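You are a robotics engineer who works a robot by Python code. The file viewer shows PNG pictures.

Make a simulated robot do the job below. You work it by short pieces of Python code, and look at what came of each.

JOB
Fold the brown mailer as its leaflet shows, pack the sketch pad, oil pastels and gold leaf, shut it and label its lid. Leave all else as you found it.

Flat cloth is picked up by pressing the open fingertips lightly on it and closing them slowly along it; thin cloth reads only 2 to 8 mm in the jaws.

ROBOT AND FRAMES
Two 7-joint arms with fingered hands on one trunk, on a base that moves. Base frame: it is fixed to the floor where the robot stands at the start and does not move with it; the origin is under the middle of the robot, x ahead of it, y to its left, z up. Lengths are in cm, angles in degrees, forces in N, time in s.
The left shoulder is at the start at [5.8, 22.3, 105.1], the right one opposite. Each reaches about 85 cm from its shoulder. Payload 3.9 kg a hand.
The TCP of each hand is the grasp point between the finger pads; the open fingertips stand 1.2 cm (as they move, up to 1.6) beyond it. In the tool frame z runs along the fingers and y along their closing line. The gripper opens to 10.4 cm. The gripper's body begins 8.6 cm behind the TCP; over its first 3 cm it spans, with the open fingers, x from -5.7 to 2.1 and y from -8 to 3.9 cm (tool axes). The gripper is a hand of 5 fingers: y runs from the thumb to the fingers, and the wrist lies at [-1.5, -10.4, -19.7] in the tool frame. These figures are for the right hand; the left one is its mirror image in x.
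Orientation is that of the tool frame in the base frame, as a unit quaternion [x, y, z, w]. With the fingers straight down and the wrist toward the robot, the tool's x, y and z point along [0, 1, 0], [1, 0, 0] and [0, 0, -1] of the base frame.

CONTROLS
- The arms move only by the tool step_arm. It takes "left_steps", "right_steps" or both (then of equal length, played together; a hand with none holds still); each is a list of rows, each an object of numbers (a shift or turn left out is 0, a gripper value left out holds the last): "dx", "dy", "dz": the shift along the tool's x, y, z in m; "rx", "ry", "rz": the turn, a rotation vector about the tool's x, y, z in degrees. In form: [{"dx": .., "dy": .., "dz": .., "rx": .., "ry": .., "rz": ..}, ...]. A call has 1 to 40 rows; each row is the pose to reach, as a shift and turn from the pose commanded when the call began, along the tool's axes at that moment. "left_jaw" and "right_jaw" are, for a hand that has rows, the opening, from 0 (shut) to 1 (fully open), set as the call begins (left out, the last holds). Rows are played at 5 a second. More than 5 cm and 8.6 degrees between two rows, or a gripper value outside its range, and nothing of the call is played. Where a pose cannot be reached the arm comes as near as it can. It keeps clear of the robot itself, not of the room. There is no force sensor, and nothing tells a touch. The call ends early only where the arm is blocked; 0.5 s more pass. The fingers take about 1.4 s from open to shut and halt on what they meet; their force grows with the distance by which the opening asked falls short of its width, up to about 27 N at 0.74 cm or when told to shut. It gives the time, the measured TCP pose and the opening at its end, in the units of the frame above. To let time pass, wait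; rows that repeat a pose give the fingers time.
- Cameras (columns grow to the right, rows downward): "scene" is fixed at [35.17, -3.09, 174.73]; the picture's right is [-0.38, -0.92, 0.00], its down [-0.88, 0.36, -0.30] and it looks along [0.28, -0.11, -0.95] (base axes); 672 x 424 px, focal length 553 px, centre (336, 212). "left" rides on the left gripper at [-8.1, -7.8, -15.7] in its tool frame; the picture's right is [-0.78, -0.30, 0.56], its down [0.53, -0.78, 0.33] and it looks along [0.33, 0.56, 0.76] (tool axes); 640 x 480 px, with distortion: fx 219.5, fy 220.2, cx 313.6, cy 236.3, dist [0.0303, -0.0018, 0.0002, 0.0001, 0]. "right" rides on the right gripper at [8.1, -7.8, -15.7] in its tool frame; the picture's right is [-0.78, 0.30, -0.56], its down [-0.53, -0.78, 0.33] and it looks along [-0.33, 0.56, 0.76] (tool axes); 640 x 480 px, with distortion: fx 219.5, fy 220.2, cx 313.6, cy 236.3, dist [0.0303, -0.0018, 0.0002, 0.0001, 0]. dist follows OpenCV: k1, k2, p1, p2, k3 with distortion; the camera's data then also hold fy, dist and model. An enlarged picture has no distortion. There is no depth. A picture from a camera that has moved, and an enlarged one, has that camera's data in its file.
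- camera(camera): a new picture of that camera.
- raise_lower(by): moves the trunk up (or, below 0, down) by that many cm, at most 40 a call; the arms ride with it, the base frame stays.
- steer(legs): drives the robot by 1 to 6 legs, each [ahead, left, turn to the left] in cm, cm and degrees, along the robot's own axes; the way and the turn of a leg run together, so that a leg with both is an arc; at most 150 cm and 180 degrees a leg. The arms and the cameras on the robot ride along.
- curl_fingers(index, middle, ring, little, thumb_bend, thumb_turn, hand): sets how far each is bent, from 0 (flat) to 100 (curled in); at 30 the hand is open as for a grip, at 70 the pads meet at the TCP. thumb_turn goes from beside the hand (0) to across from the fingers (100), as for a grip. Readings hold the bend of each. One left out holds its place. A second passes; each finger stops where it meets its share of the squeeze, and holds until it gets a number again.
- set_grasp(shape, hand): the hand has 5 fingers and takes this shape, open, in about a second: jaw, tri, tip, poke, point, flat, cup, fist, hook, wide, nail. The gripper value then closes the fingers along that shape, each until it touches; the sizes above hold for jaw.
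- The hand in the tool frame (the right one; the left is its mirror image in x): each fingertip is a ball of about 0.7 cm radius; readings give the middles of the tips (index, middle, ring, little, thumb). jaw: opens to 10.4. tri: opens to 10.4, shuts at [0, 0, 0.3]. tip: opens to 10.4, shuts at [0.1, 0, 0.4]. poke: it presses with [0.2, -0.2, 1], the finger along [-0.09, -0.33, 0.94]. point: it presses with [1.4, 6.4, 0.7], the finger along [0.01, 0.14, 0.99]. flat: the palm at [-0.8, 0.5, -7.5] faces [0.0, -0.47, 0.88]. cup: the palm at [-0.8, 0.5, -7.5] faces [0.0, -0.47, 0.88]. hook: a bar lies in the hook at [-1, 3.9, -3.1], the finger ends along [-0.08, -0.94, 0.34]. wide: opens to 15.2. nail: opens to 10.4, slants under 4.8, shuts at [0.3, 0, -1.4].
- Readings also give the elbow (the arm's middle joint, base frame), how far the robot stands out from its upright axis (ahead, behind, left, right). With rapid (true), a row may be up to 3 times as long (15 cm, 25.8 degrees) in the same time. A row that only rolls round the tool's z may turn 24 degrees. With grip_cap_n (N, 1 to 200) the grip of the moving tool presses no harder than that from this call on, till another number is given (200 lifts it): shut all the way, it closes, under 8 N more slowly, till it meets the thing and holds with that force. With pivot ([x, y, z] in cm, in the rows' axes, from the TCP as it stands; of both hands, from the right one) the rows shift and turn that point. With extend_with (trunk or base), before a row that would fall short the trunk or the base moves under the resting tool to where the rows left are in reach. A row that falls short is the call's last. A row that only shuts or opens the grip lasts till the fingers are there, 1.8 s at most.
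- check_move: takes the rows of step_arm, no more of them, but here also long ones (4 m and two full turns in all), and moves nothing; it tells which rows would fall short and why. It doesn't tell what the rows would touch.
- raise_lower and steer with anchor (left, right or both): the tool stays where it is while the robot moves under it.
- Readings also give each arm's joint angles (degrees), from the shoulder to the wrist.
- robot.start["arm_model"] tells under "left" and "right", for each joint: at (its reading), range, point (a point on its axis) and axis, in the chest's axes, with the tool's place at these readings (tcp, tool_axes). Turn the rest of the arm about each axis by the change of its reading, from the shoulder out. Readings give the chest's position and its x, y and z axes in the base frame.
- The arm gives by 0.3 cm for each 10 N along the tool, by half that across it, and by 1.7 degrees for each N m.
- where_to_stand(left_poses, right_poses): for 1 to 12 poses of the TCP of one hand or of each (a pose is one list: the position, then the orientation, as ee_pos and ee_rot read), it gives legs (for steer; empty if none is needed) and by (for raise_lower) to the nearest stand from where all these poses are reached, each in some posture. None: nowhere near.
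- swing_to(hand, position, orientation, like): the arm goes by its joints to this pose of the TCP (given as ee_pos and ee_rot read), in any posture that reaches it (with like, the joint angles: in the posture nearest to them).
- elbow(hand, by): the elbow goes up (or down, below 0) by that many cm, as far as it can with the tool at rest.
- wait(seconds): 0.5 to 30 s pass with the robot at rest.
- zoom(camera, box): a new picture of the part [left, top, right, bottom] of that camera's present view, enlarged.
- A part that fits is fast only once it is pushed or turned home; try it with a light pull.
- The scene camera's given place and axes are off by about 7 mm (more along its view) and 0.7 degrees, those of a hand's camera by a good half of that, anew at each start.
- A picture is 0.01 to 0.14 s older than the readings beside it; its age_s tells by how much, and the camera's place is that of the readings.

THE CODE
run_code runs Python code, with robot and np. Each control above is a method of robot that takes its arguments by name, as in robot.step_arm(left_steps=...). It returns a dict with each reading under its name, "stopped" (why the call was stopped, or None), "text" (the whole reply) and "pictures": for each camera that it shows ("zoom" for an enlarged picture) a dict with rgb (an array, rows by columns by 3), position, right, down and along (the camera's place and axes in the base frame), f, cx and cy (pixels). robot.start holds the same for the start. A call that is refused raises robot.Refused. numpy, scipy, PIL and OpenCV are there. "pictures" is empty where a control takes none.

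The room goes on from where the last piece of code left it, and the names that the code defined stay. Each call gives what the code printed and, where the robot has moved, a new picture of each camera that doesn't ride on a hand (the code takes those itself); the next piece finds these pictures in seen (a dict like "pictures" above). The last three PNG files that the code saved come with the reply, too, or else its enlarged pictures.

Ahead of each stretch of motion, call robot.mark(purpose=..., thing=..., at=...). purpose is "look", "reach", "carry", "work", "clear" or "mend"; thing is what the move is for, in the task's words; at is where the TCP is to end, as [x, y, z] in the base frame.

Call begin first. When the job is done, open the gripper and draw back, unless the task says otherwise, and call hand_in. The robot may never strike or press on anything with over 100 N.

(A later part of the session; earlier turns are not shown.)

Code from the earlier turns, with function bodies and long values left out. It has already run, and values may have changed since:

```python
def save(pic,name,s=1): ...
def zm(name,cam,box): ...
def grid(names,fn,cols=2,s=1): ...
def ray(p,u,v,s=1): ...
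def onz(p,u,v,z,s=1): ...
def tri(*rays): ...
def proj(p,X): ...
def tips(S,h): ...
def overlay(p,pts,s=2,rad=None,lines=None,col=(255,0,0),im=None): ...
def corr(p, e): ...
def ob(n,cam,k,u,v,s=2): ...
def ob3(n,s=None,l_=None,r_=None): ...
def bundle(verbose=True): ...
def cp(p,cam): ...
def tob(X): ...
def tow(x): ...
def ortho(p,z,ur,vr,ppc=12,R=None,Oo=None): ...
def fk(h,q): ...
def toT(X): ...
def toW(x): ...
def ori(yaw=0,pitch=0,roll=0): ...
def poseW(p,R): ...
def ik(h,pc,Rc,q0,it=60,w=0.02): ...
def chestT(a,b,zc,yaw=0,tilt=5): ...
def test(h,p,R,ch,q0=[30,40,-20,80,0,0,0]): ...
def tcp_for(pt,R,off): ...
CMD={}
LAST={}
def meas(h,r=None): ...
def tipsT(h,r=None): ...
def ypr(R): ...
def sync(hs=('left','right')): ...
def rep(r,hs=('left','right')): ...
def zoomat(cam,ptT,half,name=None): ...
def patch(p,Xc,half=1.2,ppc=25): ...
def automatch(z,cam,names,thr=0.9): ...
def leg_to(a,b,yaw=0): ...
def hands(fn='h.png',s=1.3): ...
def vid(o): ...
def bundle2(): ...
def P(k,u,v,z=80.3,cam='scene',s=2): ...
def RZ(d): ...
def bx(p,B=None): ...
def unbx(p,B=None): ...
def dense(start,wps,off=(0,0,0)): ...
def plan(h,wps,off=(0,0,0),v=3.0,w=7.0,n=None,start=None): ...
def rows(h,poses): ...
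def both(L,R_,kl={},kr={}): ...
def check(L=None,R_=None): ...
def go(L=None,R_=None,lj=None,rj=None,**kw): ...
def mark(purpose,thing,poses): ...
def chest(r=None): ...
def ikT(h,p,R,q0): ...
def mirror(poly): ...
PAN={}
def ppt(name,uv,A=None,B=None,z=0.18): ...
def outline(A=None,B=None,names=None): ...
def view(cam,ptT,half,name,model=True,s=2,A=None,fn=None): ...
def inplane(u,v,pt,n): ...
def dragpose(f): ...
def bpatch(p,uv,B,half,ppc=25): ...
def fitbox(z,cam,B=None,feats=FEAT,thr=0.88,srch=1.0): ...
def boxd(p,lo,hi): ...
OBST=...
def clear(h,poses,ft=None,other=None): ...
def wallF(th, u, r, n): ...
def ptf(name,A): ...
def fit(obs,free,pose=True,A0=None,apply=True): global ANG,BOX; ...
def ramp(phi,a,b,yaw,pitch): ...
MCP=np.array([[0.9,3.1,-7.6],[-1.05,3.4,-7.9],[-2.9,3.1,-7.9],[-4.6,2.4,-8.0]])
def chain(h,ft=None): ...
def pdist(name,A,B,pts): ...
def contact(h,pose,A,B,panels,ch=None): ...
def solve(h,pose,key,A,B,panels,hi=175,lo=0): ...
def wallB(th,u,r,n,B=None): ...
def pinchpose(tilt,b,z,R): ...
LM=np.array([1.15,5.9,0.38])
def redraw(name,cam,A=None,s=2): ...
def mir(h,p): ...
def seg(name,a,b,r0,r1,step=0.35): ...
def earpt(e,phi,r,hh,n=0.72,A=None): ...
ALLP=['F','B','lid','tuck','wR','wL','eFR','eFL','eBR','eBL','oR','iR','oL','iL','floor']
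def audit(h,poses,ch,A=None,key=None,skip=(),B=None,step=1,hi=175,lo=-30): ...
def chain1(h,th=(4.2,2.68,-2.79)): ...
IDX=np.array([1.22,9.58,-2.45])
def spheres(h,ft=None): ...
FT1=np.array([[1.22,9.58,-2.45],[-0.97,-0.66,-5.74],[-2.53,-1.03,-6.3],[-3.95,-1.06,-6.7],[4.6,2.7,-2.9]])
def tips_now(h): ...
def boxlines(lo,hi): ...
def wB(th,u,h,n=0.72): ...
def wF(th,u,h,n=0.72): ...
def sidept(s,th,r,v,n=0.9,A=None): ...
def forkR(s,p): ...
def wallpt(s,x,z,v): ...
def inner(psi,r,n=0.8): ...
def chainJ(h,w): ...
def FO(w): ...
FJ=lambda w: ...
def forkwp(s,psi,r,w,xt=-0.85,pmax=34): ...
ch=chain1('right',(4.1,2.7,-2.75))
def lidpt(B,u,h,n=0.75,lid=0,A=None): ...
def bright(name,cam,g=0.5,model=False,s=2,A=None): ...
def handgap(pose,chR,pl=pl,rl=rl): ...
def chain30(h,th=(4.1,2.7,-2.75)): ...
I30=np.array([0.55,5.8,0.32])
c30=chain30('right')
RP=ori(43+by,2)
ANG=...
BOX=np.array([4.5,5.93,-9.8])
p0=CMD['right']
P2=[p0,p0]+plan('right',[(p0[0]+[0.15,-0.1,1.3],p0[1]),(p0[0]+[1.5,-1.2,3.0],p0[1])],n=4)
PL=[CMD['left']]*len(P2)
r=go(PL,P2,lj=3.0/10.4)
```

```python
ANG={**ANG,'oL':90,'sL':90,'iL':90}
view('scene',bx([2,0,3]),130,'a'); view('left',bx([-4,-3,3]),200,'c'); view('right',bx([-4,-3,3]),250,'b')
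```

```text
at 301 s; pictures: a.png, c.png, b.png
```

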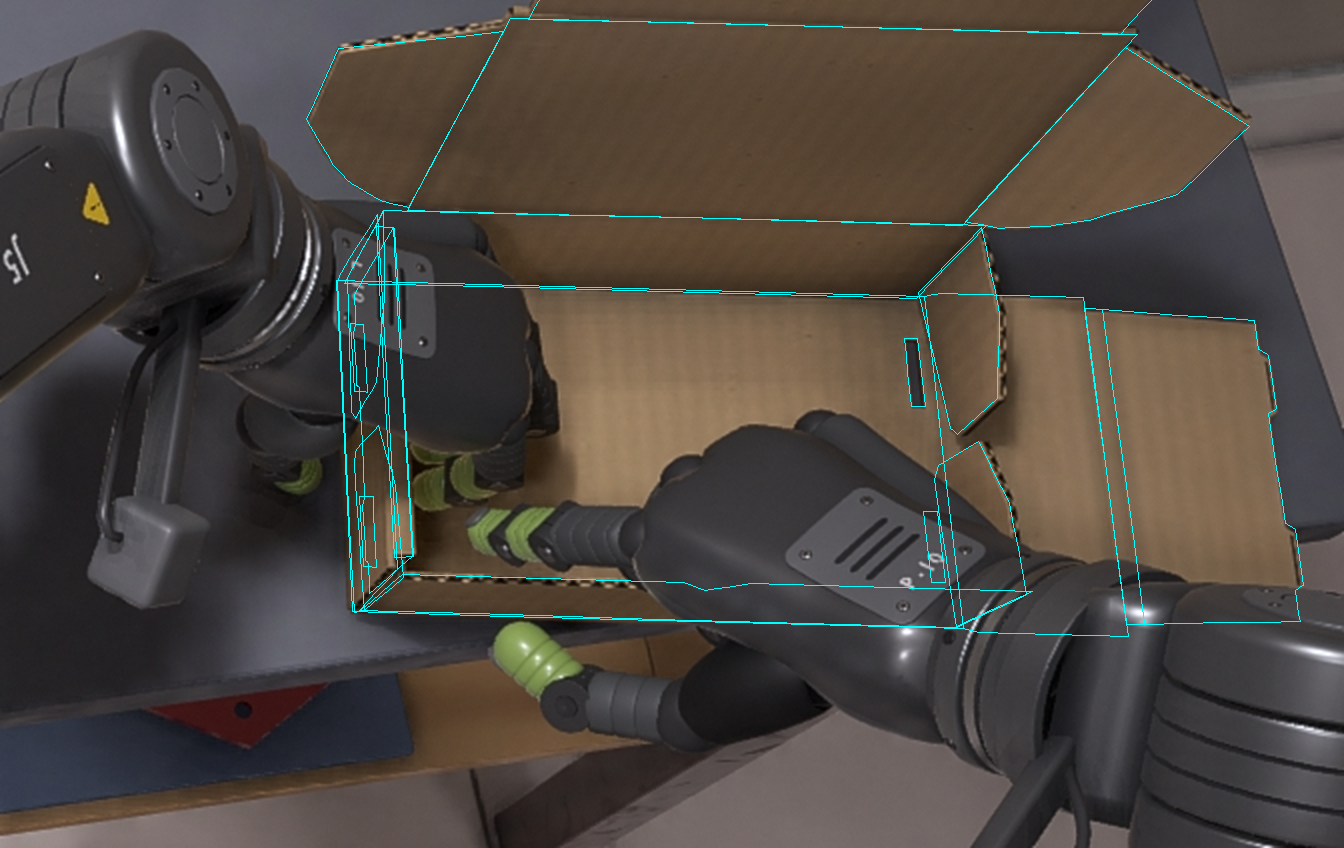

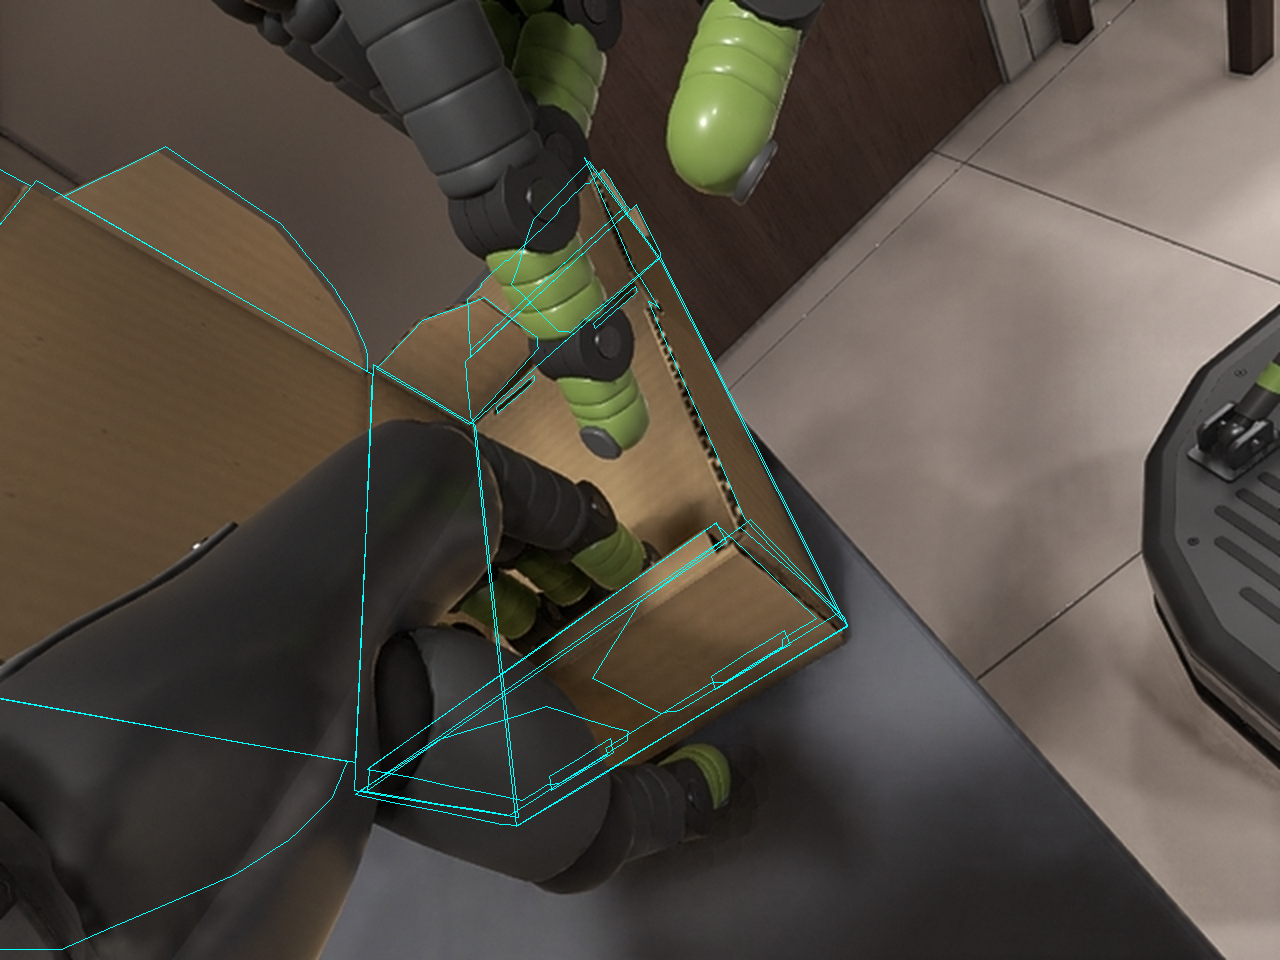

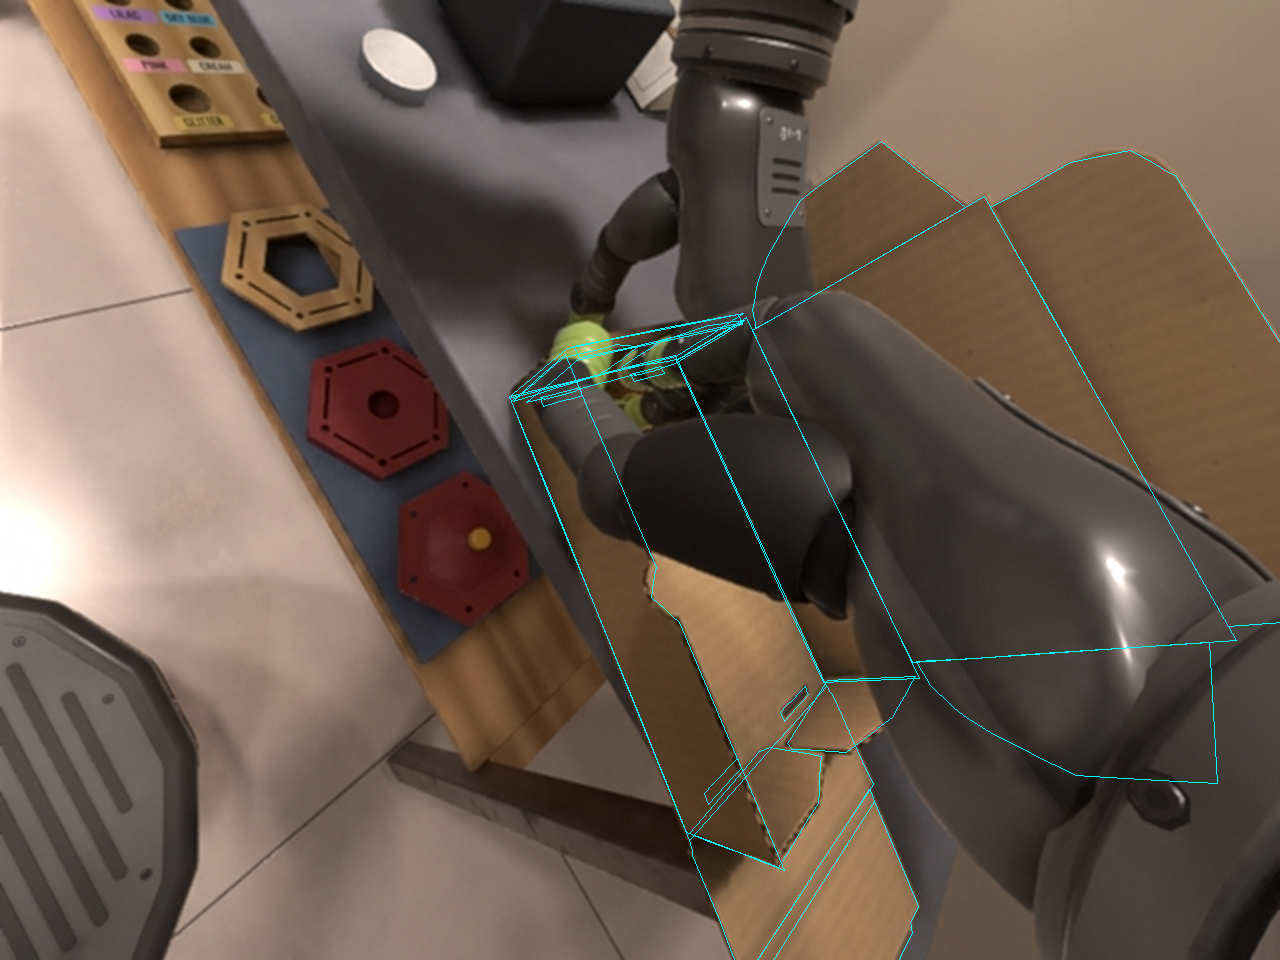

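```python
print(BOX,ANG)
print(PAN)
print(OBST)
view('scene',bx([3,0,2],BOX),130,'s1')
```

```text
[ 4.5   5.93 -9.8 ] {'F': np.float64(86.59432252505002), 'eFR': np.float64(93.53977674117328), 'eFL': 88, 'tip': 0, 'dz': 0, 'roll': 0, 'B': np.float64(85.97164731636256), 'lid': np.float64(-0.9607982595168897), 'wR': np.float64(21.211911803504496), 'eBL': 88, 'eBR': np.float64(85.64091285547403), 'wL': np.float64(-3.4945340303638606), 'oL': 90, 'sL': 90, 'iL': 90}
{'floor': (None, None, None, [(-10.36, -6.08), (10.36, -6.08), (10.36, 6.08), (-10.36, 6.08)]), 'F': ('floor', (0, -6.08), (-1, 0, 0), [(-10.1, -6.08), (-10.1, -11.57), (-1.08, -11.57), (0, -10.5), (1.08, -11.57), (10.1, -11.57), (10.1, -6.08)]), 'B': ('floor', (0, 6.08), (1, 0, 0), [(-10.07, 6.08), (-10.07, 11.57), (10.07, 11.57), (10.07, 6.08)]), 'lid': ('B', (0, 11.57), (1, 0, 0), [(-9.28, 11.57), (-9.28, 23.35), (9.28, 23.35), (9.28, 11.57)]), 'tuck': ('lid', (0, 23.35), (1, 0, 0), [(-8.76, 23.35), (-8.76, 26.1), (-8.1, 27.6), (-6.6, 28.2), (6.6, 28.2), (8.1, 27.6), (8.76, 26.1), (8.76, 23.35)]), 'eBR': ('B', (10.08, 0), (0, -1, 0), [(10.08, 6.38), (15.27, 6.38), (15.66, 6.78), (15.66, 9.77), (13.19, 11.15), (10.08, 11.36)]), 'eFR': ('F', (10.08, 0), (0, -1, 0), [(10.08, -6.38), (15.27, -6.38), (15.66, -6.78), (15.66, -9.77), (13.19, -11.15), (10.08, -11.36)]), 'oR': ('floor', (10.36, 0), (0, -1, 0), [(10.36, -6.08), (10.9, -6.2), (15.93, -6.2), (15.93, 6.2), (10.9, 6.2), (10.36, 6.08)]), 'sR': ('oR', (15.93, 0), (0, -1, 0), [(15.93, -5.79), (16.55, -5.75), (16.55, 5.75), (15.93, 5.79)]), 'iR': ('sR', (16.55, 0), (0, -1, 0), [(16.55, -5.75), (21.84, -5.49), (21.84, -4.4), (22.15, -4.2), (22.15, -2.2), (21.84, -2), (21.84, 2), (22.15, 2.2), (22.15, 4.2), (21.84, 4.4), (21.84, 5.49), (16.55, 5.75)]), 'wR': ('lid',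 (9.28, 0), (0, -1, 0), [(9.28, 11.8), (10.3, 12.1), (11.5, 13.06), (12.33, 14.1), (13.82, 16.82), (13.82, 21.05), (9.28, 22.63)]), 'slotR0': ('floor', (0, 0), (1, 0, 0), [(9.46, 1.92), (9.92, 1.92), (9.92, 4.46), (9.46, 4.46)]), 'slotR1': ('floor', (0, 0), (1, 0, 0), [(9.46, -1.92), (9.92, -1.92), (9.92, -4.46), (9.46, -4.46)]), 'eBL': ('B', (-10.08, 0), (0, 1, 0), [(-10.08, 6.38), (-15.27, 6.38), (-15.66, 6.78), (-15.66, 9.77), (-13.19, 11.15), (-10.08, 11.36)]), 'eFL': ('F', (-10.08, 0), (0, 1, 0), [(-10.08, -6.38), (-15.27, -6.38), (-15.66, -6.78), (-15.66, -9.77), (-13.19, -11.15), (-10.08, -11.36)]), 'oL': ('floor', (-10.36, 0), (0, 1, 0), [(-10.36, -6.08), (-10.9, -6.2), (-15.93, -6.2), (-15.93, 6.2), (-10.9, 6.2), (-10.36, 6.08)]), 'sL': ('oL', (-15.93, 0), (0, 1, 0), [(-15.93, -5.79), (-16.55, -5.75), (-16.55, 5.75), (-15.93, 5.79)]), 'iL': ('sL', (-16.55, 0), (0, 1, 0), [(-16.55, -5.75), (-21.84, -5.49), (-21.84, -4.4), (-22.15, -4.2), (-22.15, -2.2), (-21.84, -2), (-21.84, 2), (-22.15, 2.2), (-22.15, 4.2), (-21.84, 4.4), (-21.84, 5.49), (-16.55, 5.75)]), 'wL': ('lid', (-9.28, 0), (0, 1, 0), [(-9.28, 11.8), (-10.3, 12.1), (-11.5, 13.06), (-12.33, 14.1), (-13.82, 16.82), (-13.82, 21.05), (-9.28, 22.63)]), 'slotL0': ('floor', (0, 0), (1, 0, 0), [(-9.46, 1.92), (-9.92, 1.92), (-9.92, 4.46), (-9.46, 4.46)]), 'slotL1': ('floor', (0, 0), (1, 0, 0), [(-9.46, -1.92), (-9.92, -1.92), (-9.92, -4.46), (-9.46, -4.46)])}
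{'table': ([-130, 0.1, -3], [28.9, 43.5, 0]), 'printer': ([-35, 11.3, 0], [-23, 23.6, 7.5]), 'label': ([-32.8, 8.2, 7.3], [-25.4, 12, 7.5]), 'wall': ([-200, 43.5, -80], [200, 60, 100]), 'disc': ([-27, 4, 0], [-22.8, 8.2, 1.5])}
at 301 s; pictures: s1.png
```

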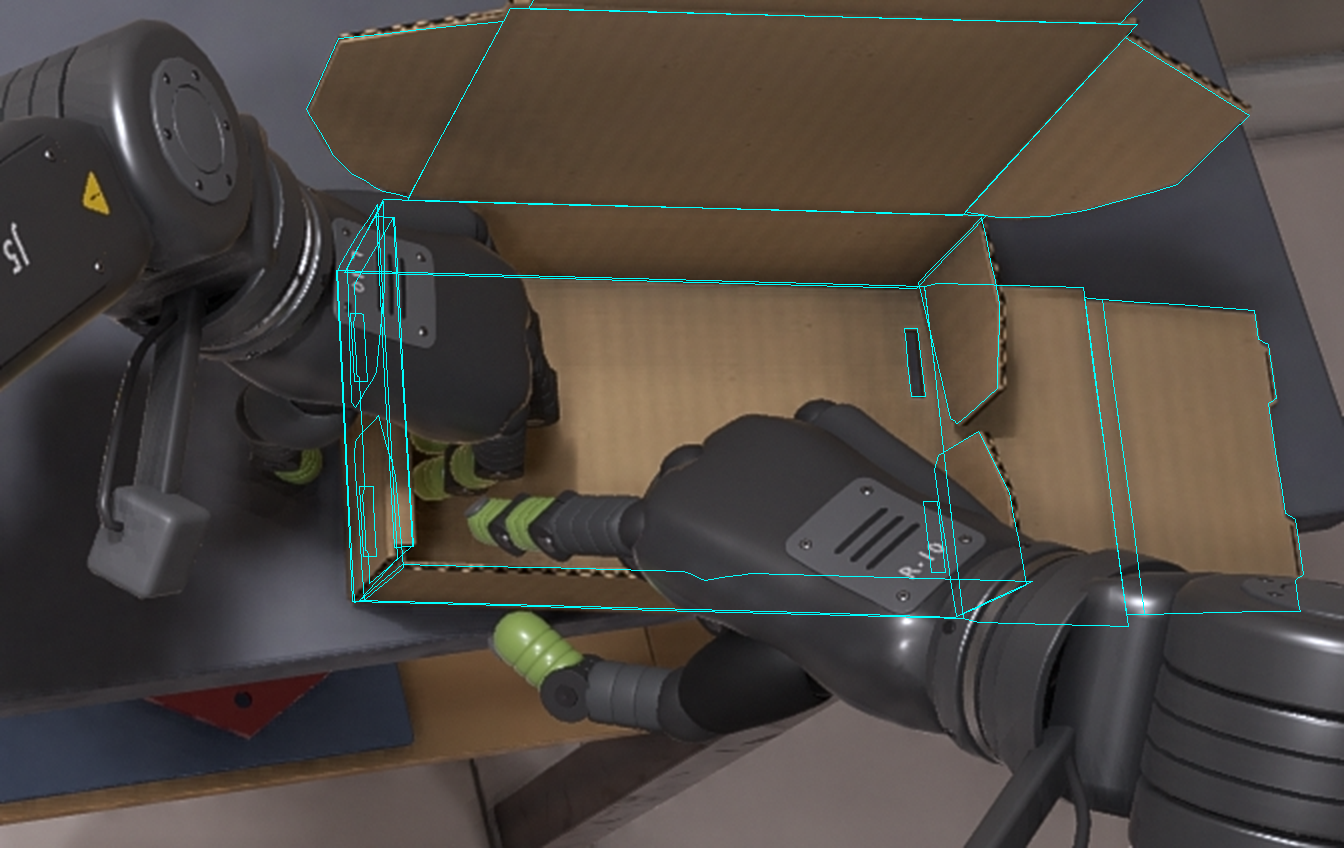

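```python
r=robot.camera(camera='scene')
from PIL import Image
Image.fromarray(r['pictures']['scene']['rgb']).resize((1344,848),Image.LANCZOS).save('full.png')
print(LAST['r']['text'])
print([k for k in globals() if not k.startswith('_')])
```

```text
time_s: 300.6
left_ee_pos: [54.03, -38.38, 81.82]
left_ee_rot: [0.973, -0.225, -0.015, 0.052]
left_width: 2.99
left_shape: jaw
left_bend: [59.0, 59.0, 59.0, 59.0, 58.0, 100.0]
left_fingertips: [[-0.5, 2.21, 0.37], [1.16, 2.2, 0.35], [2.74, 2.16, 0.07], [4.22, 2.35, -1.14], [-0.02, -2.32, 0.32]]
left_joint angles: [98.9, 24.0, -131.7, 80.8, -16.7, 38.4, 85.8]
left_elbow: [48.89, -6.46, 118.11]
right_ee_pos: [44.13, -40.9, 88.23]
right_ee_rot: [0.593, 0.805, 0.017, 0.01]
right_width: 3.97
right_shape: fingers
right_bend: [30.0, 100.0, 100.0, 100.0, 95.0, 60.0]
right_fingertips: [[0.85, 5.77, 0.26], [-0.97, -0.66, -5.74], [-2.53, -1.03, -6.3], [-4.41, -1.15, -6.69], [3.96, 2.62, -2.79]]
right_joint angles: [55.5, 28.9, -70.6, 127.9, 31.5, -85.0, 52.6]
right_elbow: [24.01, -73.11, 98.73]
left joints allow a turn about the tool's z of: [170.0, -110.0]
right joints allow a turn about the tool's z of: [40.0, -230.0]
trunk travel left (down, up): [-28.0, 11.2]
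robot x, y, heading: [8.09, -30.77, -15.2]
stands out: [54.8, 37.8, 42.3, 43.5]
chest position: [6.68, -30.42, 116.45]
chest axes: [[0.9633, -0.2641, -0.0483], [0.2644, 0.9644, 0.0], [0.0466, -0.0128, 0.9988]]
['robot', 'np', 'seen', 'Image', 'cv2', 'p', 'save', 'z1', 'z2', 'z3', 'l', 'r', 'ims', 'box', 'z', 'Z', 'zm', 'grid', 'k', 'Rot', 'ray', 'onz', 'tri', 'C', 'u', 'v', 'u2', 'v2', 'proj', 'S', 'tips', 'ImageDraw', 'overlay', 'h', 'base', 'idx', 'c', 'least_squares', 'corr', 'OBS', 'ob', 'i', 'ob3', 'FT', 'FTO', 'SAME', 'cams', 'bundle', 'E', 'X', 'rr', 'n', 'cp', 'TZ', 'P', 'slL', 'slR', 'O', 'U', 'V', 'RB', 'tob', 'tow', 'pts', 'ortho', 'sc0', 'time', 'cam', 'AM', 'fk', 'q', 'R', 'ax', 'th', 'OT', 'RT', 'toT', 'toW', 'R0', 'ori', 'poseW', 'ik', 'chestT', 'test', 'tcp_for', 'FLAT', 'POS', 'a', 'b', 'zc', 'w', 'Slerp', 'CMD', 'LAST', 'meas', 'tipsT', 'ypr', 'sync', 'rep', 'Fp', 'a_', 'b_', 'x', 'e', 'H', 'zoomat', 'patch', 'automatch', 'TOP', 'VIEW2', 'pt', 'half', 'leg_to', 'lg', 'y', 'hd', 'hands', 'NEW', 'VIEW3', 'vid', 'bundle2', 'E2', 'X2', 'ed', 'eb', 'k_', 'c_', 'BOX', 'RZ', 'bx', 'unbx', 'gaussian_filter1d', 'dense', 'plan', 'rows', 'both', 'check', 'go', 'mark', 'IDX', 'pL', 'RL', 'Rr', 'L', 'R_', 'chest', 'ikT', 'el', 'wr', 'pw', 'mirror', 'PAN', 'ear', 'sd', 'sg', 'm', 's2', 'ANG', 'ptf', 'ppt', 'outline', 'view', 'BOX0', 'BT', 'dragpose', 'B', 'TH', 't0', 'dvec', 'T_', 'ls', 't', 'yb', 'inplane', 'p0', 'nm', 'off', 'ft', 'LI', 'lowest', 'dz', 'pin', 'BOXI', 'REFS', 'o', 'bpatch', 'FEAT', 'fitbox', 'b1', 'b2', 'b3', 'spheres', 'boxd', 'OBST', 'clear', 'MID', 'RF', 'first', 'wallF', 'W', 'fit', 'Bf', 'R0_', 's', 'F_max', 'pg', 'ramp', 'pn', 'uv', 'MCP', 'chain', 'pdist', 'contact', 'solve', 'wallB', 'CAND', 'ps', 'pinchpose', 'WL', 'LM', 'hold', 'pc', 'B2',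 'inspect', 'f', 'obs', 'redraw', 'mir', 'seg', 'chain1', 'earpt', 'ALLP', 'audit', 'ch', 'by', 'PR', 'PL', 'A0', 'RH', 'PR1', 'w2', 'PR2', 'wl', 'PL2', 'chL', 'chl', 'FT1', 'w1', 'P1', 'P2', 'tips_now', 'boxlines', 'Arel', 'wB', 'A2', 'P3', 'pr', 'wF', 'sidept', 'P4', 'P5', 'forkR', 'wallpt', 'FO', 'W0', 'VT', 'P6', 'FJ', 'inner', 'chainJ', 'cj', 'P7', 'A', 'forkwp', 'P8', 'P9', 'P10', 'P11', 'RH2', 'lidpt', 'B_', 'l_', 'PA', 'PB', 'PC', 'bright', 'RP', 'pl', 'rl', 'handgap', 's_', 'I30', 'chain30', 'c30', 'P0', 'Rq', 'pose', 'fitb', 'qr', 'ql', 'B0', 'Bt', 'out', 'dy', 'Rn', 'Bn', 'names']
at 301 s; pictures: full.png
```

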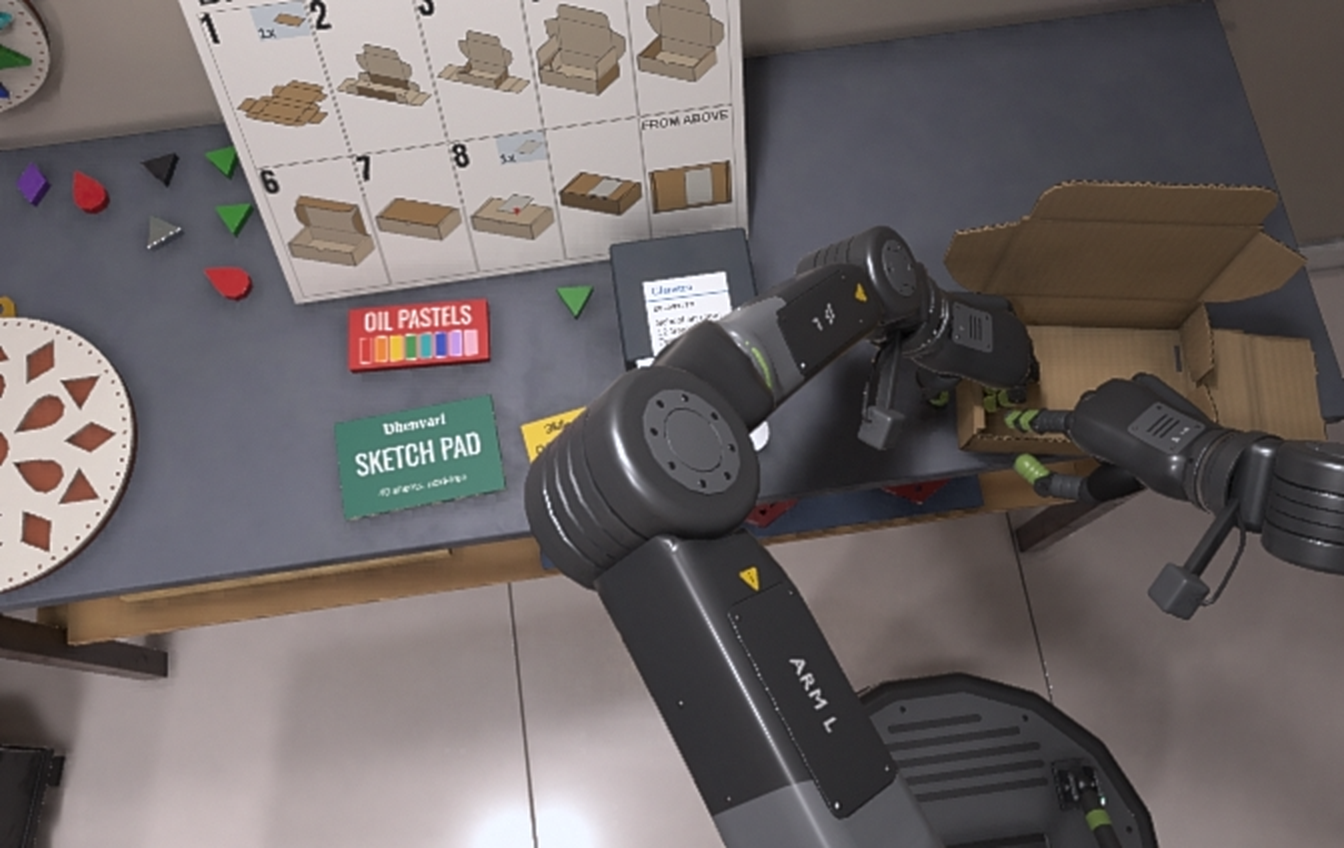

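```python
print(MCP, FT1)
LMr=LM
# left hold pose: open jaw, middle tip on floor at u=-0.3
for yaw,pt in ((-101.3,10),(-95,10),(-90,10)):
    RLh=ori(yaw,pt)
    PL=plan('left',[(bx([-0.4,0.6,1.6]),RLh),(bx([-0.4,0.6,0.35]),RLh)],off=LM,v=1.6)
    print(yaw,len(PL), unbx(PL[-1][0]+PL[-1][1]@np.array([0,-6,0.2])).round(2), [unbx(PL[-1][0]+PL[-1][1]@np.array(t)).round(2) for t in ([-0.6,5.9,0.3],[1.1,5.9,0.4],[2.8,6,0],[4.3,5.7,-1.9])])
    print(contact('left',PL[-1],ANG,BOX,[q for q in ALLP if q!='floor'],chainJ('left',10.4)))
    check(L=PL)
print(unbx(CMD['left'][0]), unbx(CMD['right'][0]))
r=robot.camera(camera='left'); Image.fromarray(r['pictures']['left']['rgb']).resize((1280,960)).save('l.png')
r=robot.camera(camera='right'); Image.fromarray(r['pictures']['right']['rgb']).resize((1280,960)).save('r.png')
```

```text
[[ 0.9   3.1  -7.6 ]
 [-1.05  3.4  -7.9 ]
 [-2.9   3.1  -7.9 ]
 [-4.6   2.4  -8.  ]] [[ 1.22  9.58 -2.45]
 [-0.97 -0.66 -5.74]
 [-2.53 -1.03 -6.3 ]
 [-3.95 -1.06 -6.7 ]
 [ 4.6   2.7  -2.9 ]]
-101.3 5 [-12.18  -0.24  -1.54] [array([-0.46, -1.15,  0.43]), array([-0.4 ,  0.55,  0.33]), array([-0.32,  2.25,  0.74]), array([-0.91,  3.76,  2.56])]
(0.04, 'oL', 'Tb5.9', array([-16.7,  -1. ,  -1.7]))
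5 rows: every row is in reach
left fingertips at the last pose, as now bent (base frame): [[51.9, -43.8, 79.9], [53.3, -44.5, 80.0], [54.8, -45.1, 80.2], [56.2, -45.8, 81.5], [54.3, -40.0, 79.2]]
-95 5 [-12.01  -1.53  -1.54] [array([-0.27, -1.15,  0.43]), array([-0.39,  0.55,  0.33]), array([-0.51,  2.25,  0.74]), array([-1.25,  3.69,  2.56])]
(-0.19, 'oL', 'Tb5.9', array([-16.7,  -2.3,  -1.5]))
5 rows: every row is in reach
left fingertips at the last pose, as now bent (base frame): [[51.5, -43.8, 79.9], [53.0, -44.3, 80.0], [54.5, -44.8, 80.3], [55.9, -45.3, 81.5], [53.4, -39.8, 79.2]]
-90 5 [-11.78  -2.53  -1.54] [array([-0.12, -1.13,  0.43]), array([-0.39,  0.55,  0.33]), array([-0.65,  2.23,  0.74]), array([-1.52,  3.6 ,  2.56])]
(-0.47, 'oL', 'Tb5.6', array([-16.3,  -3.3,  -1.3]))
5 rows: every row is in reach
left fingertips at the last pose, as now bent (base frame): [[51.1, -43.9, 79.9], [52.7, -44.3, 80.0], [54.2, -44.6, 80.3], [55.7, -45.0, 81.5], [52.7, -39.7, 79.2]]
[-9.94 -1.26  1.65] [-3.58 -9.6   8.12]
at 301 s; pictures: scene, l.png, r.png
```

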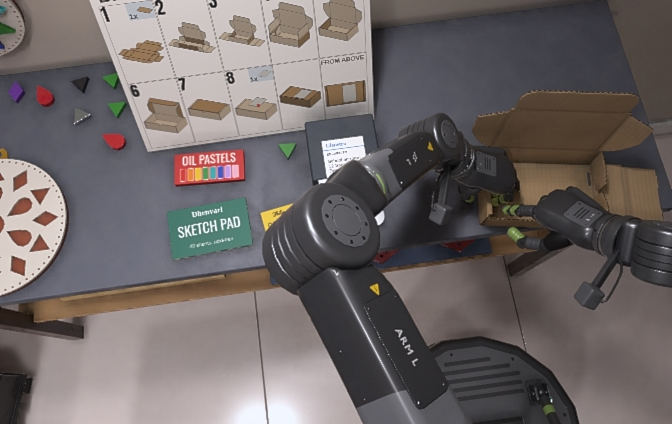

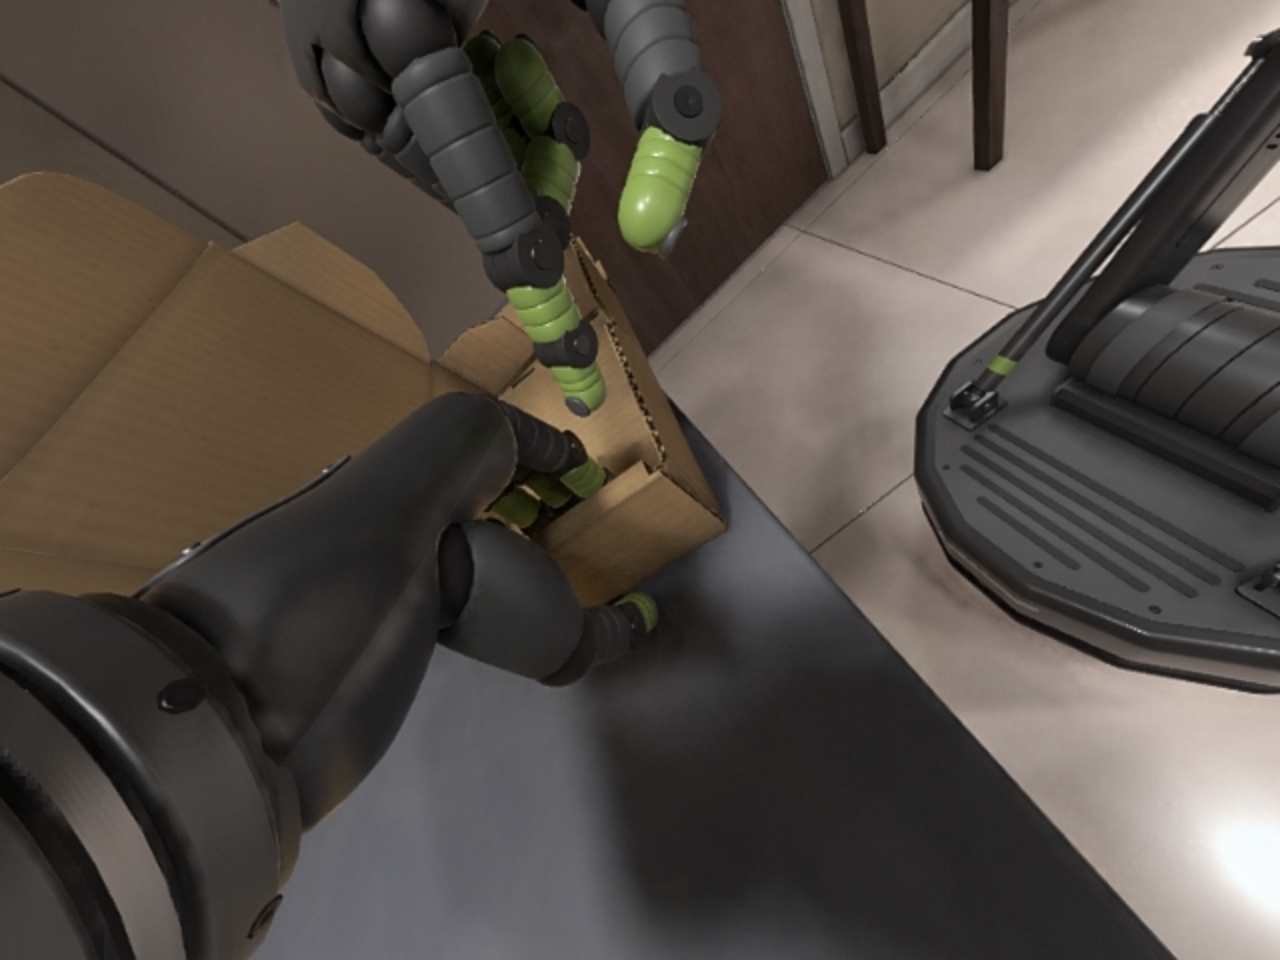

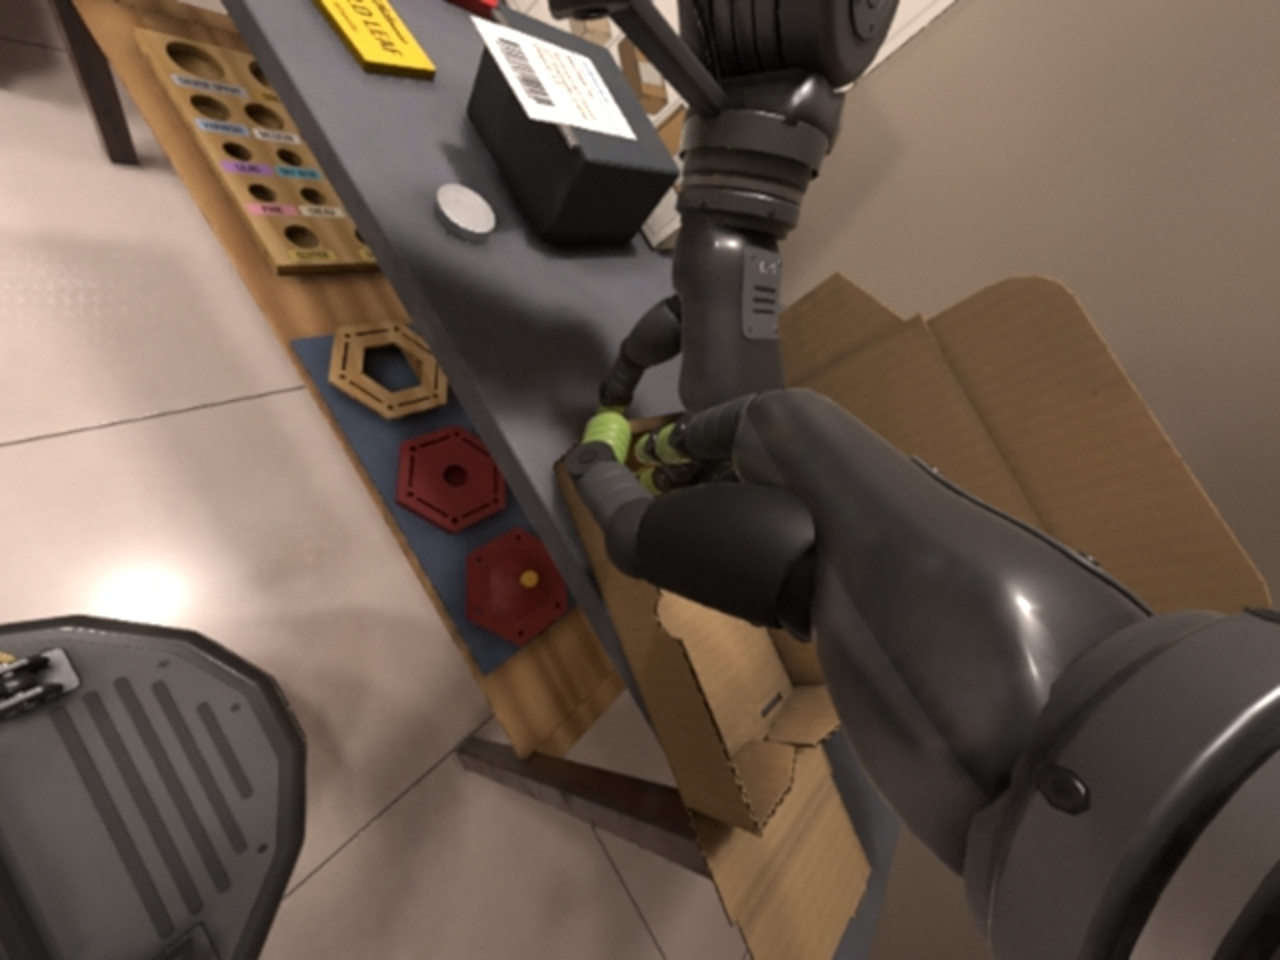

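```python
r=robot.camera(camera='left'); pc=r['pictures']['left']
for px in ((650,355),(790,225),(832,178),(988,168),(875,150)):
    print(toT(onz(cp(pc,'left'),px[0]/2,px[1]/2,0)).round(0))
for yaw,pt in ((-101.3,-1),(-101.3,-3),(-95,-1)):
    RLh=ori(yaw,pt)
    PL=plan('left',[(bx([-0.4,0.2,1.6]),RLh),(bx([-0.4,0.2,0.35]),RLh)],off=LM,v=1.6)
    print(yaw,len(PL), unbx(PL[-1][0]+PL[-1][1]@np.array([0,-6,0.2])).round(2), [unbx(PL[-1][0]+PL[-1][1]@np.array(t)).round(2) for t in ([-0.6,5.9,0.3],[1.1,5.9,0.4],[2.8,6,0],[4.3,5.7,-1.9])])
    print(contact('left',PL[-1],ANG,BOX,[q for q in ALLP if q!='floor'],chainJ('left',10.4)))
    check(L=PL)
    print(ikT('left',*PL[-1],LAST['r']['left_joint angles'])[:2])
```

```text
[113.  -3. -80.]
[110. -62. -80.]
[112. -80. -80.]
[ 71. -91. -80.]
[107. -91. -80.]
-101.3 5 [-12.32  -0.64   0.74] [array([-0.44, -1.55,  0.43]), array([-0.4 ,  0.15,  0.33]), array([-0.25,  1.85,  0.73]), array([-0.48,  3.35,  2.63])]
(-0.01, 'oL', 'Tb3.8', array([-16.9,  -1.2,  -1.2]))
5 rows: every row is in reach
left fingertips at the last pose, as now bent (base frame): [[51.6, -43.6, 80.6], [53.0, -44.3, 80.7], [54.4, -45.0, 81.0], [55.7, -45.8, 82.2], [54.0, -39.8, 80.7]]
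(array([ 101.68,   13.39, -136.33,   79.11,  -18.23,   33.72,   94.44]), np.float64(0.00031011139236350184))
-101.3 5 [-12.3   -0.64   1.15] [array([-0.44, -1.55,  0.43]), array([-0.4 ,  0.15,  0.33]), array([-0.24,  1.85,  0.72]), array([-0.4 ,  3.35,  2.64])]
(0.03, 'oL', 'Tb3.1', array([-16.7,  -1.2,  -1.3]))
5 rows: every row is in reach
left fingertips at the last pose, as now bent (base frame): [[51.6, -43.6, 80.7], [53.0, -44.3, 80.8], [54.4, -45.0, 81.1], [55.7, -45.9, 82.3], [54.0, -39.8, 81.0]]
(array([ 103.15,   11.85, -137.75,   79.49,  -18.76,   33.32,   96.48]), np.float64(0.000591604131685294))
-95 5 [-12.16  -1.94   0.74] [array([-0.25, -1.54,  0.43]), array([-0.4 ,  0.15,  0.33]), array([-0.43,  1.85,  0.73]), array([-0.82,  3.33,  2.63])]
(-0.2, 'oL', 'Tb3.5', array([-16.6,  -2.4,  -1.1]))
5 rows: every row is in reach
left fingertips at the last pose, as now bent (base frame): [[51.1, -43.6, 80.6], [52.6, -44.1, 80.7], [54.1, -44.7, 81.0], [55.5, -45.4, 82.2], [53.1, -39.5, 80.7]]
(array([ 103.67,   13.96, -138.41,   84.15,  -17.34,   26.5 ,   99.53]), np.float64(0.0006906121924107802))
at 301 s; pictures: scene
```

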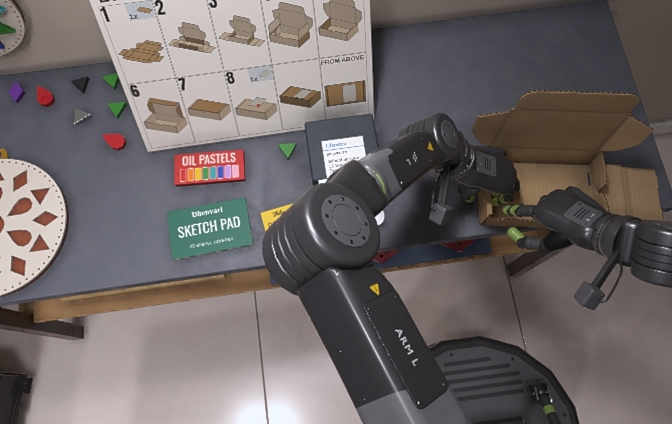

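```python
RLh=ori(-101.3,-3); yb=BOX[2]
R1=ori(yb+35,20)
pre=bx([15.2,-8.2,-2.3])
cur=CMD['right'][0]+CMD['right'][1]@IDX; print(unbx(cur))
PR=plan('right',[(bx([0,-8.5,11.5]),ori(29,8)),(bx([10,-9.5,4.5]),ori(26,16)),(pre,R1)],off=IDX,v=3.6)
n=len(PR)
PLa=plan('left',[(bx([-1.2,0.3,1.45]),RLh)],off=LM,n=n-3)
PLb=plan('left',[(bx([-1.2,0.3,0.35]),RLh)],off=LM,n=3,start=PLa[-1])
PL=PLa+PLb
check(PL,PR); clear('right',PR,other=PL); audit('right',PR,c30,step=1)
print(contact('left',PL[-1],ANG,BOX,[q for q in ALLP if q!='floor'],chainJ('left',10.4)))
# lift
wps=[(sidept('R',0,4.75,-4.65)*[1,1,0]+[0,0,-2.1],R1)]
for th in (0,15,30,45,60,72,82):
    wps.append((sidept('R',th,4.7,-4.65),ori(yb+np.interp(th,[0,82],[35,62]),np.interp(th,[0,82],[20,13]))))
P2=plan('right',wps,off=IDX,v=1.3,start=PR[-1])
clear('right',P2,ft=FT1,other=[PL[-1]]*len(P2)); audit('right',P2,ch,key='oR',skip=('sR','iR'))
check(R_=PR+P2)
```

```text
[-10.78  -3.3   10.9 ]
11 rows: right hand would fall short: row 4, 5, 6, 7, 8, 9 (row 4: joint 4 at its end (1 is at the shoulder); short by 2.7 cm and 2.0 degrees; another posture of the arm reaches the last pose; with extend_with the robot looks for a place from which the rows are in reach)
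left fingertips at the last pose, as now bent (base frame): [[52.0, -42.9, 80.7], [53.4, -43.6, 80.8], [54.9, -44.3, 81.1], [56.1, -45.2, 82.3], [54.4, -39.1, 81.0]]
right fingertips at the last pose, as now bent (base frame): [[35.0, -59.5, 74.0], [27.3, -62.7, 77.4], [27.1, -64.3, 77.9], [27.1, -66.2, 78.2], [30.5, -57.0, 75.8]]
right {'hand': (2.6, 't0', 'k0', 0)}
0  | (1.62, 'F', 'Id0.0')
1  | (1.99, 'F', 'Id0.0')
2  | (2.94, 'F', 'Id0.0')
3  | (4.04, 'F', 'Id0.0')
4  | (3.72, 'F', 'Id0.0')
5  | (3.89, 'F', 'Id0.0')
6  | (4.2, 'F', 'Id0.0')
7  | (4.36, 'oR', 'Id0.0')
8  | (4.14, 'oR', 'Id1.4')
9  | (4.58, 'oR', 'Im1.0')
10  | (5.19, 'oR', 'Im2.1')
(0.68, 'oL', 'Tb3.8', array([-17.3,  -1.1,  -1.8]))
right {'table': (0.5, 't0', 3)}
0  | (4.74, 'floor', 'I0.0')
1 oR=-15 by I0.7 at [15.9 -6.7 -0.5] | (4.49, 'floor', 'I0.0')
2 oR=-8 by I1.8 at [16.3 -6.3 -0.7] | (4.43, 'floor', 'I0.0')
3 oR=4 by I2.1 at [16.2 -6.2 -0.8] | (4.05, 'floor', 'I0.0')
4 oR=15 by I1.8 at [16.2 -5.9 -0.8] | (3.98, 'floor', 'I0.0')
5 oR=27 by I1.4 at [16.1 -5.5 -0.8] | (3.99, 'floor', 'I0.0')
6 oR=41 by I0.0 at [15.1 -4.6 -0.7] | (3.62, 'eFR', 'I0.0')
7 oR=57 by I0.0 at [15.1 -4.6 -0.7] | (2.8, 'eFR', 'I0.0')
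8 oR=72 by I0.0 at [15.1 -4.6 -0.7] | (1.77, 'eFR', 'I0.0')
9 oR=79 by I0.0 at [15.1 -4.7 -0.7] | (1.21, 'eFR', 'I0.0')
21 rows: right hand would fall short: row 4, 5, 6, 7, 8, 9 (row 4: joint 4 at its end (1 is at the shoulder); short by 2.7 cm and 2.0 degrees; another posture of the arm reaches the last pose; with extend_with the robot looks for a place from which the rows are in reach)
right fingertips at the last pose, as now bent (base frame): [[39.9, -59.3, 81.2], [34.9, -65.4, 85.6], [35.4, -66.9, 86.1], [36.4, -68.6, 86.5], [35.0, -59.1, 83.6]]
at 301 s; pictures: scene
```

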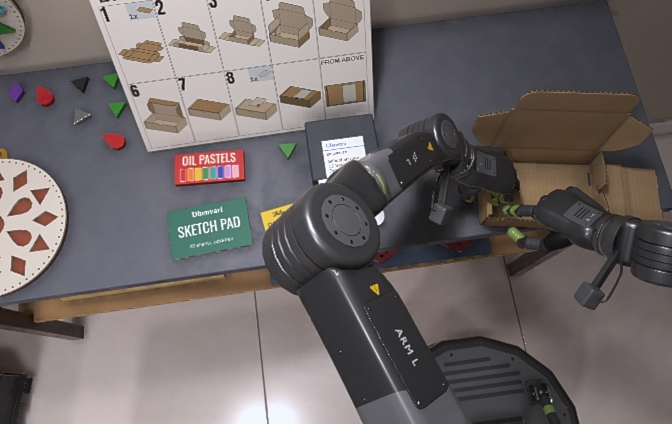

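```python
R1=ori(yb+42,23)
pre=bx([16.5,-7.2,-2.3])
PR=plan('right',[(bx([1,-6.0,11.5]),ori(48,10)),(bx([12,-7.5,5]),ori(44,19)),(pre,R1)],off=IDX,v=3.6)
n=len(PR)
PLa=plan('left',[(bx([-1.2,0.3,1.45]),RLh)],off=LM,n=n-3)
PLb=plan('left',[(bx([-1.2,0.3,0.35]),RLh)],off=LM,n=3,start=PLa[-1])
PL=PLa+PLb
check(PL,PR); clear('right',PR,other=PL); audit('right',PR,c30,step=1)
wps=[(sidept('R',0,4.6,-4.7)*[1,1,0]+[0,0,-2.1],R1)]
for th in (0,15,30,45,60,72,82):
    wps.append((sidept('R',th,4.6,-4.7),ori(yb+np.interp(th,[0,82],[42,62]),np.interp(th,[0,82],[23,13]))))
P2=plan('right',wps,off=IDX,v=1.2,start=PR[-1])
clear('right',P2,ft=FT1,other=[PL[-1]]*len(P2)); audit('right',P2,ch,key='oR',skip=('sR','iR'))
print(contact('right',PR[-1],ANG,BOX,ALLP,ch))
check(R_=PR+P2)
q=LAST['r']['right_joint angles']
for p_ in (PR+P2)[::2]:
    q,e,el,wr=ikT('right',*p_,q); print(q.round(0),round(e,2),el.round(0),wr.round(0))
```

```text
11 rows: every row is in reach
left fingertips at the last pose, as now bent (base frame): [[52.0, -42.9, 80.7], [53.4, -43.6, 80.8], [54.9, -44.3, 81.1], [56.1, -45.2, 82.3], [54.4, -39.1, 81.0]]
right fingertips at the last pose, as now bent (base frame): [[35.7, -61.3, 73.8], [28.3, -65.5, 76.8], [28.3, -67.1, 77.3], [28.5, -69.0, 77.6], [30.8, -59.5, 75.5]]
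right {'table': (4.5, 'p3', 7), 'hand': (2.2, 't0', 'k0', 0)}
0  | (1.67, 'F', 'Id0.0')
1  | (1.63, 'F', 'Id0.0')
2  | (1.73, 'F', 'Id0.0')
3  | (1.8, 'F', 'Id0.0')
4  | (0.56, 'F', 'Id0.0')
5  | (0.66, 'F', 'Id0.0')
6  | (1.92, 'F', 'Id0.0')
7  | (1.68, 'oR', 'Id0.0')
8  | (1.95, 'oR', 'Id1.4')
9  | (3.5, 'iR', 'Im1.8')
10  | (4.22, 'iR', 'Ip0.0')
right {'table': (0.5, 't0', 3)}
0  | (5.5, 'floor', 'I0.0')
1 oR=-14 by I0.7 at [16.4 -6.2 -0.6] | (4.9, 'floor', 'I0.0')
2 oR=-9 by I1.8 at [16.4 -6.1 -0.7] | (4.39, 'floor', 'I0.0')
3 oR=1 by I2.1 at [16.4 -6.1 -0.7] | (3.97, 'floor', 'I0.0')
4 oR=12 by I1.8 at [16.2 -5.9 -0.8] | (3.86, 'floor', 'I0.0')
5 oR=21 by I1.4 at [16.1 -5.6 -0.7] | (3.87, 'floor', 'I0.0')
6 oR=34 by I0.0 at [15.  -4.7 -0.7] | (3.8, 'eFR', 'I0.0')
7 oR=46 by I0.0 at [15.  -4.7 -0.6] | (3.29, 'eFR', 'I0.0')
8 oR=60 by I0.0 at [15.  -4.7 -0.7] | (2.54, 'eFR', 'I0.0')
9 oR=73 by I0.0 at [15.  -4.7 -0.7] | (1.63, 'eFR', 'I0.0')
10 oR=79 by I0.0 at [15.  -4.7 -0.7] | (1.19, 'eFR', 'I0.0')
(1.84, 'oR', 'I0.0', array([16.5, -7.2, -2.3]))
22 rows: every row is in reach
right fingertips at the last pose, as now bent (base frame): [[39.8, -59.3, 81.1], [34.8, -65.4, 85.5], [35.4, -66.9, 86.0], [36.3, -68.5, 86.4], [34.9, -59.0, 83.5]]
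[ 54.  34. -70. 130.  32. -81.  50.] 0.0 [ 38. -16.  19.] [  9. -12.  27.]
[ 50.  55. -67. 136.  39. -59.  37.] 0.0 [ 47. -23.  23.] [ 18. -13.  26.]
[ 42.  72. -68. 136.  41. -36.  26.] 0.0 [ 51. -30.  27.] [ 26. -15.  23.]
[ 27.  81. -66. 131.  22. -16.  37.] 0.0 [ 53. -35.  30.] [ 31. -18.  17.]
[-14.  77. -33. 124. -27.  -8.  78.] 0.0 [ 53. -39.  28.] [ 35. -21.  11.]
[-29.  63. -19. 117. -41.  -4.  82.] 0.0 [ 50. -45.  22.] [ 35. -24.   6.]
[-21.  64. -26. 116. -39.  -6.  82.] 0.0 [ 50. -43.  22.] [ 35. -22.   6.]
[-16.  67. -31. 117. -36.  -9.  82.] 0.0 [ 51. -41.  23.] [ 34. -21.   7.]
[ -4.  76. -42. 119. -28.  -6.  81.] 0.0 [ 52. -38.  27.] [ 36. -19.  10.]
[ 43.  82. -87. 120.  -1.  -3.  61.] 0.0 [ 53. -34.  32.] [ 36. -17.  14.]
[ 102.   76. -144.  120.   20.   -0.   46.] 0.0 [ 53. -30.  36.] [ 36. -14.  16.]
at 301 s; pictures: scene
```

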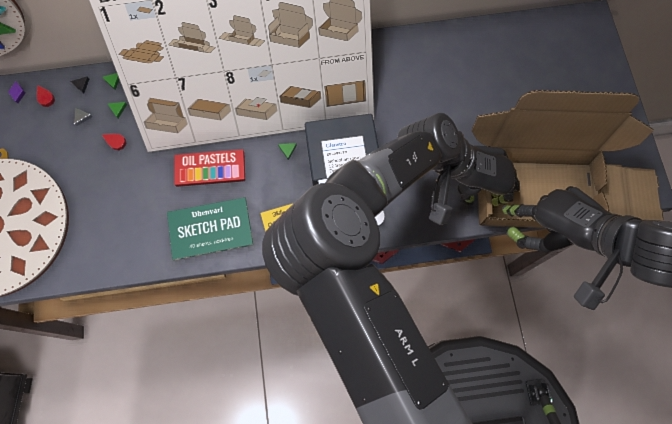

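```python
PR=plan('right',[(bx([1,-6.4,12.3]),ori(49,10)),(bx([12.5,-8.0,6]),ori(45,19)),(pre,R1)],off=IDX,v=3.6)
n=len(PR)
PLa=plan('left',[(bx([-1.2,0.3,1.45]),RLh)],off=LM,n=n-3)
PLb=plan('left',[(bx([-1.2,0.3,0.35]),RLh)],off=LM,n=3,start=PLa[-1])
PL=PLa+PLb
t=check(PL,PR); g=min(contact('right',p_,ANG,BOX,ALLP,c30)[0] for p_ in PR); print(g)
assert 'every row' in t and g>1.0
mark('reach','mailer: right side wall (left hand holds the floor)',PR)
go(PL,PR,lj=1.0,grip_cap_n=200)
r=robot.curl_fingers(index=0,hand='right'); rep(r)
view('scene',bx([6,0,2],BOX),130,'s1'); view('right',bx([14,-4,0]),160,'r1')
```

```text
11 rows: every row is in reach
left fingertips at the last pose, as now bent (base frame): [[52.0, -42.9, 80.7], [53.4, -43.6, 80.8], [54.9, -44.3, 81.1], [56.1, -45.2, 82.3], [54.4, -39.1, 81.0]]
right fingertips at the last pose, as now bent (base frame): [[35.7, -61.3, 73.8], [28.3, -65.5, 76.8], [28.3, -67.1, 77.3], [28.5, -69.0, 77.6], [30.8, -59.5, 75.5]]
1.05
t 304.3
left [-2.63  6.42  1.63] [-101.1   -1.8    0.3] w 9.51 err [-0.02 -0.04  0.59] 1.2deg q [ 100.   17. -131.   80.  -29.   36.  102.] elb [-31.  -6.  39.]
right [24.69 -9.92 -8.37] [32.2 23.   0.3] w 4.12 err [-0.06  0.06 -0.07] 0.2deg q [-28.  63. -21. 117. -44.  -5.  85.] elb [ 50. -45.  22.]
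t 305.9
left [-2.6   6.38  1.59] [-101.    -2.1    0.2] w 9.5 err [ 0.02 -0.07  0.55] 1.0deg q [ 100.   17. -131.   80.  -29.   36.  102.] elb [-31.  -6.  39.]
right [24.71 -9.89 -8.34] [32.2 23.   0.3] w 4.67 err [-0.04  0.08 -0.04] 0.2deg q [-28.  63. -21. 117. -44.  -5.  85.] elb [ 50. -45.  22.]
at 308 s; pictures: scene, s1.png, r1.png
```

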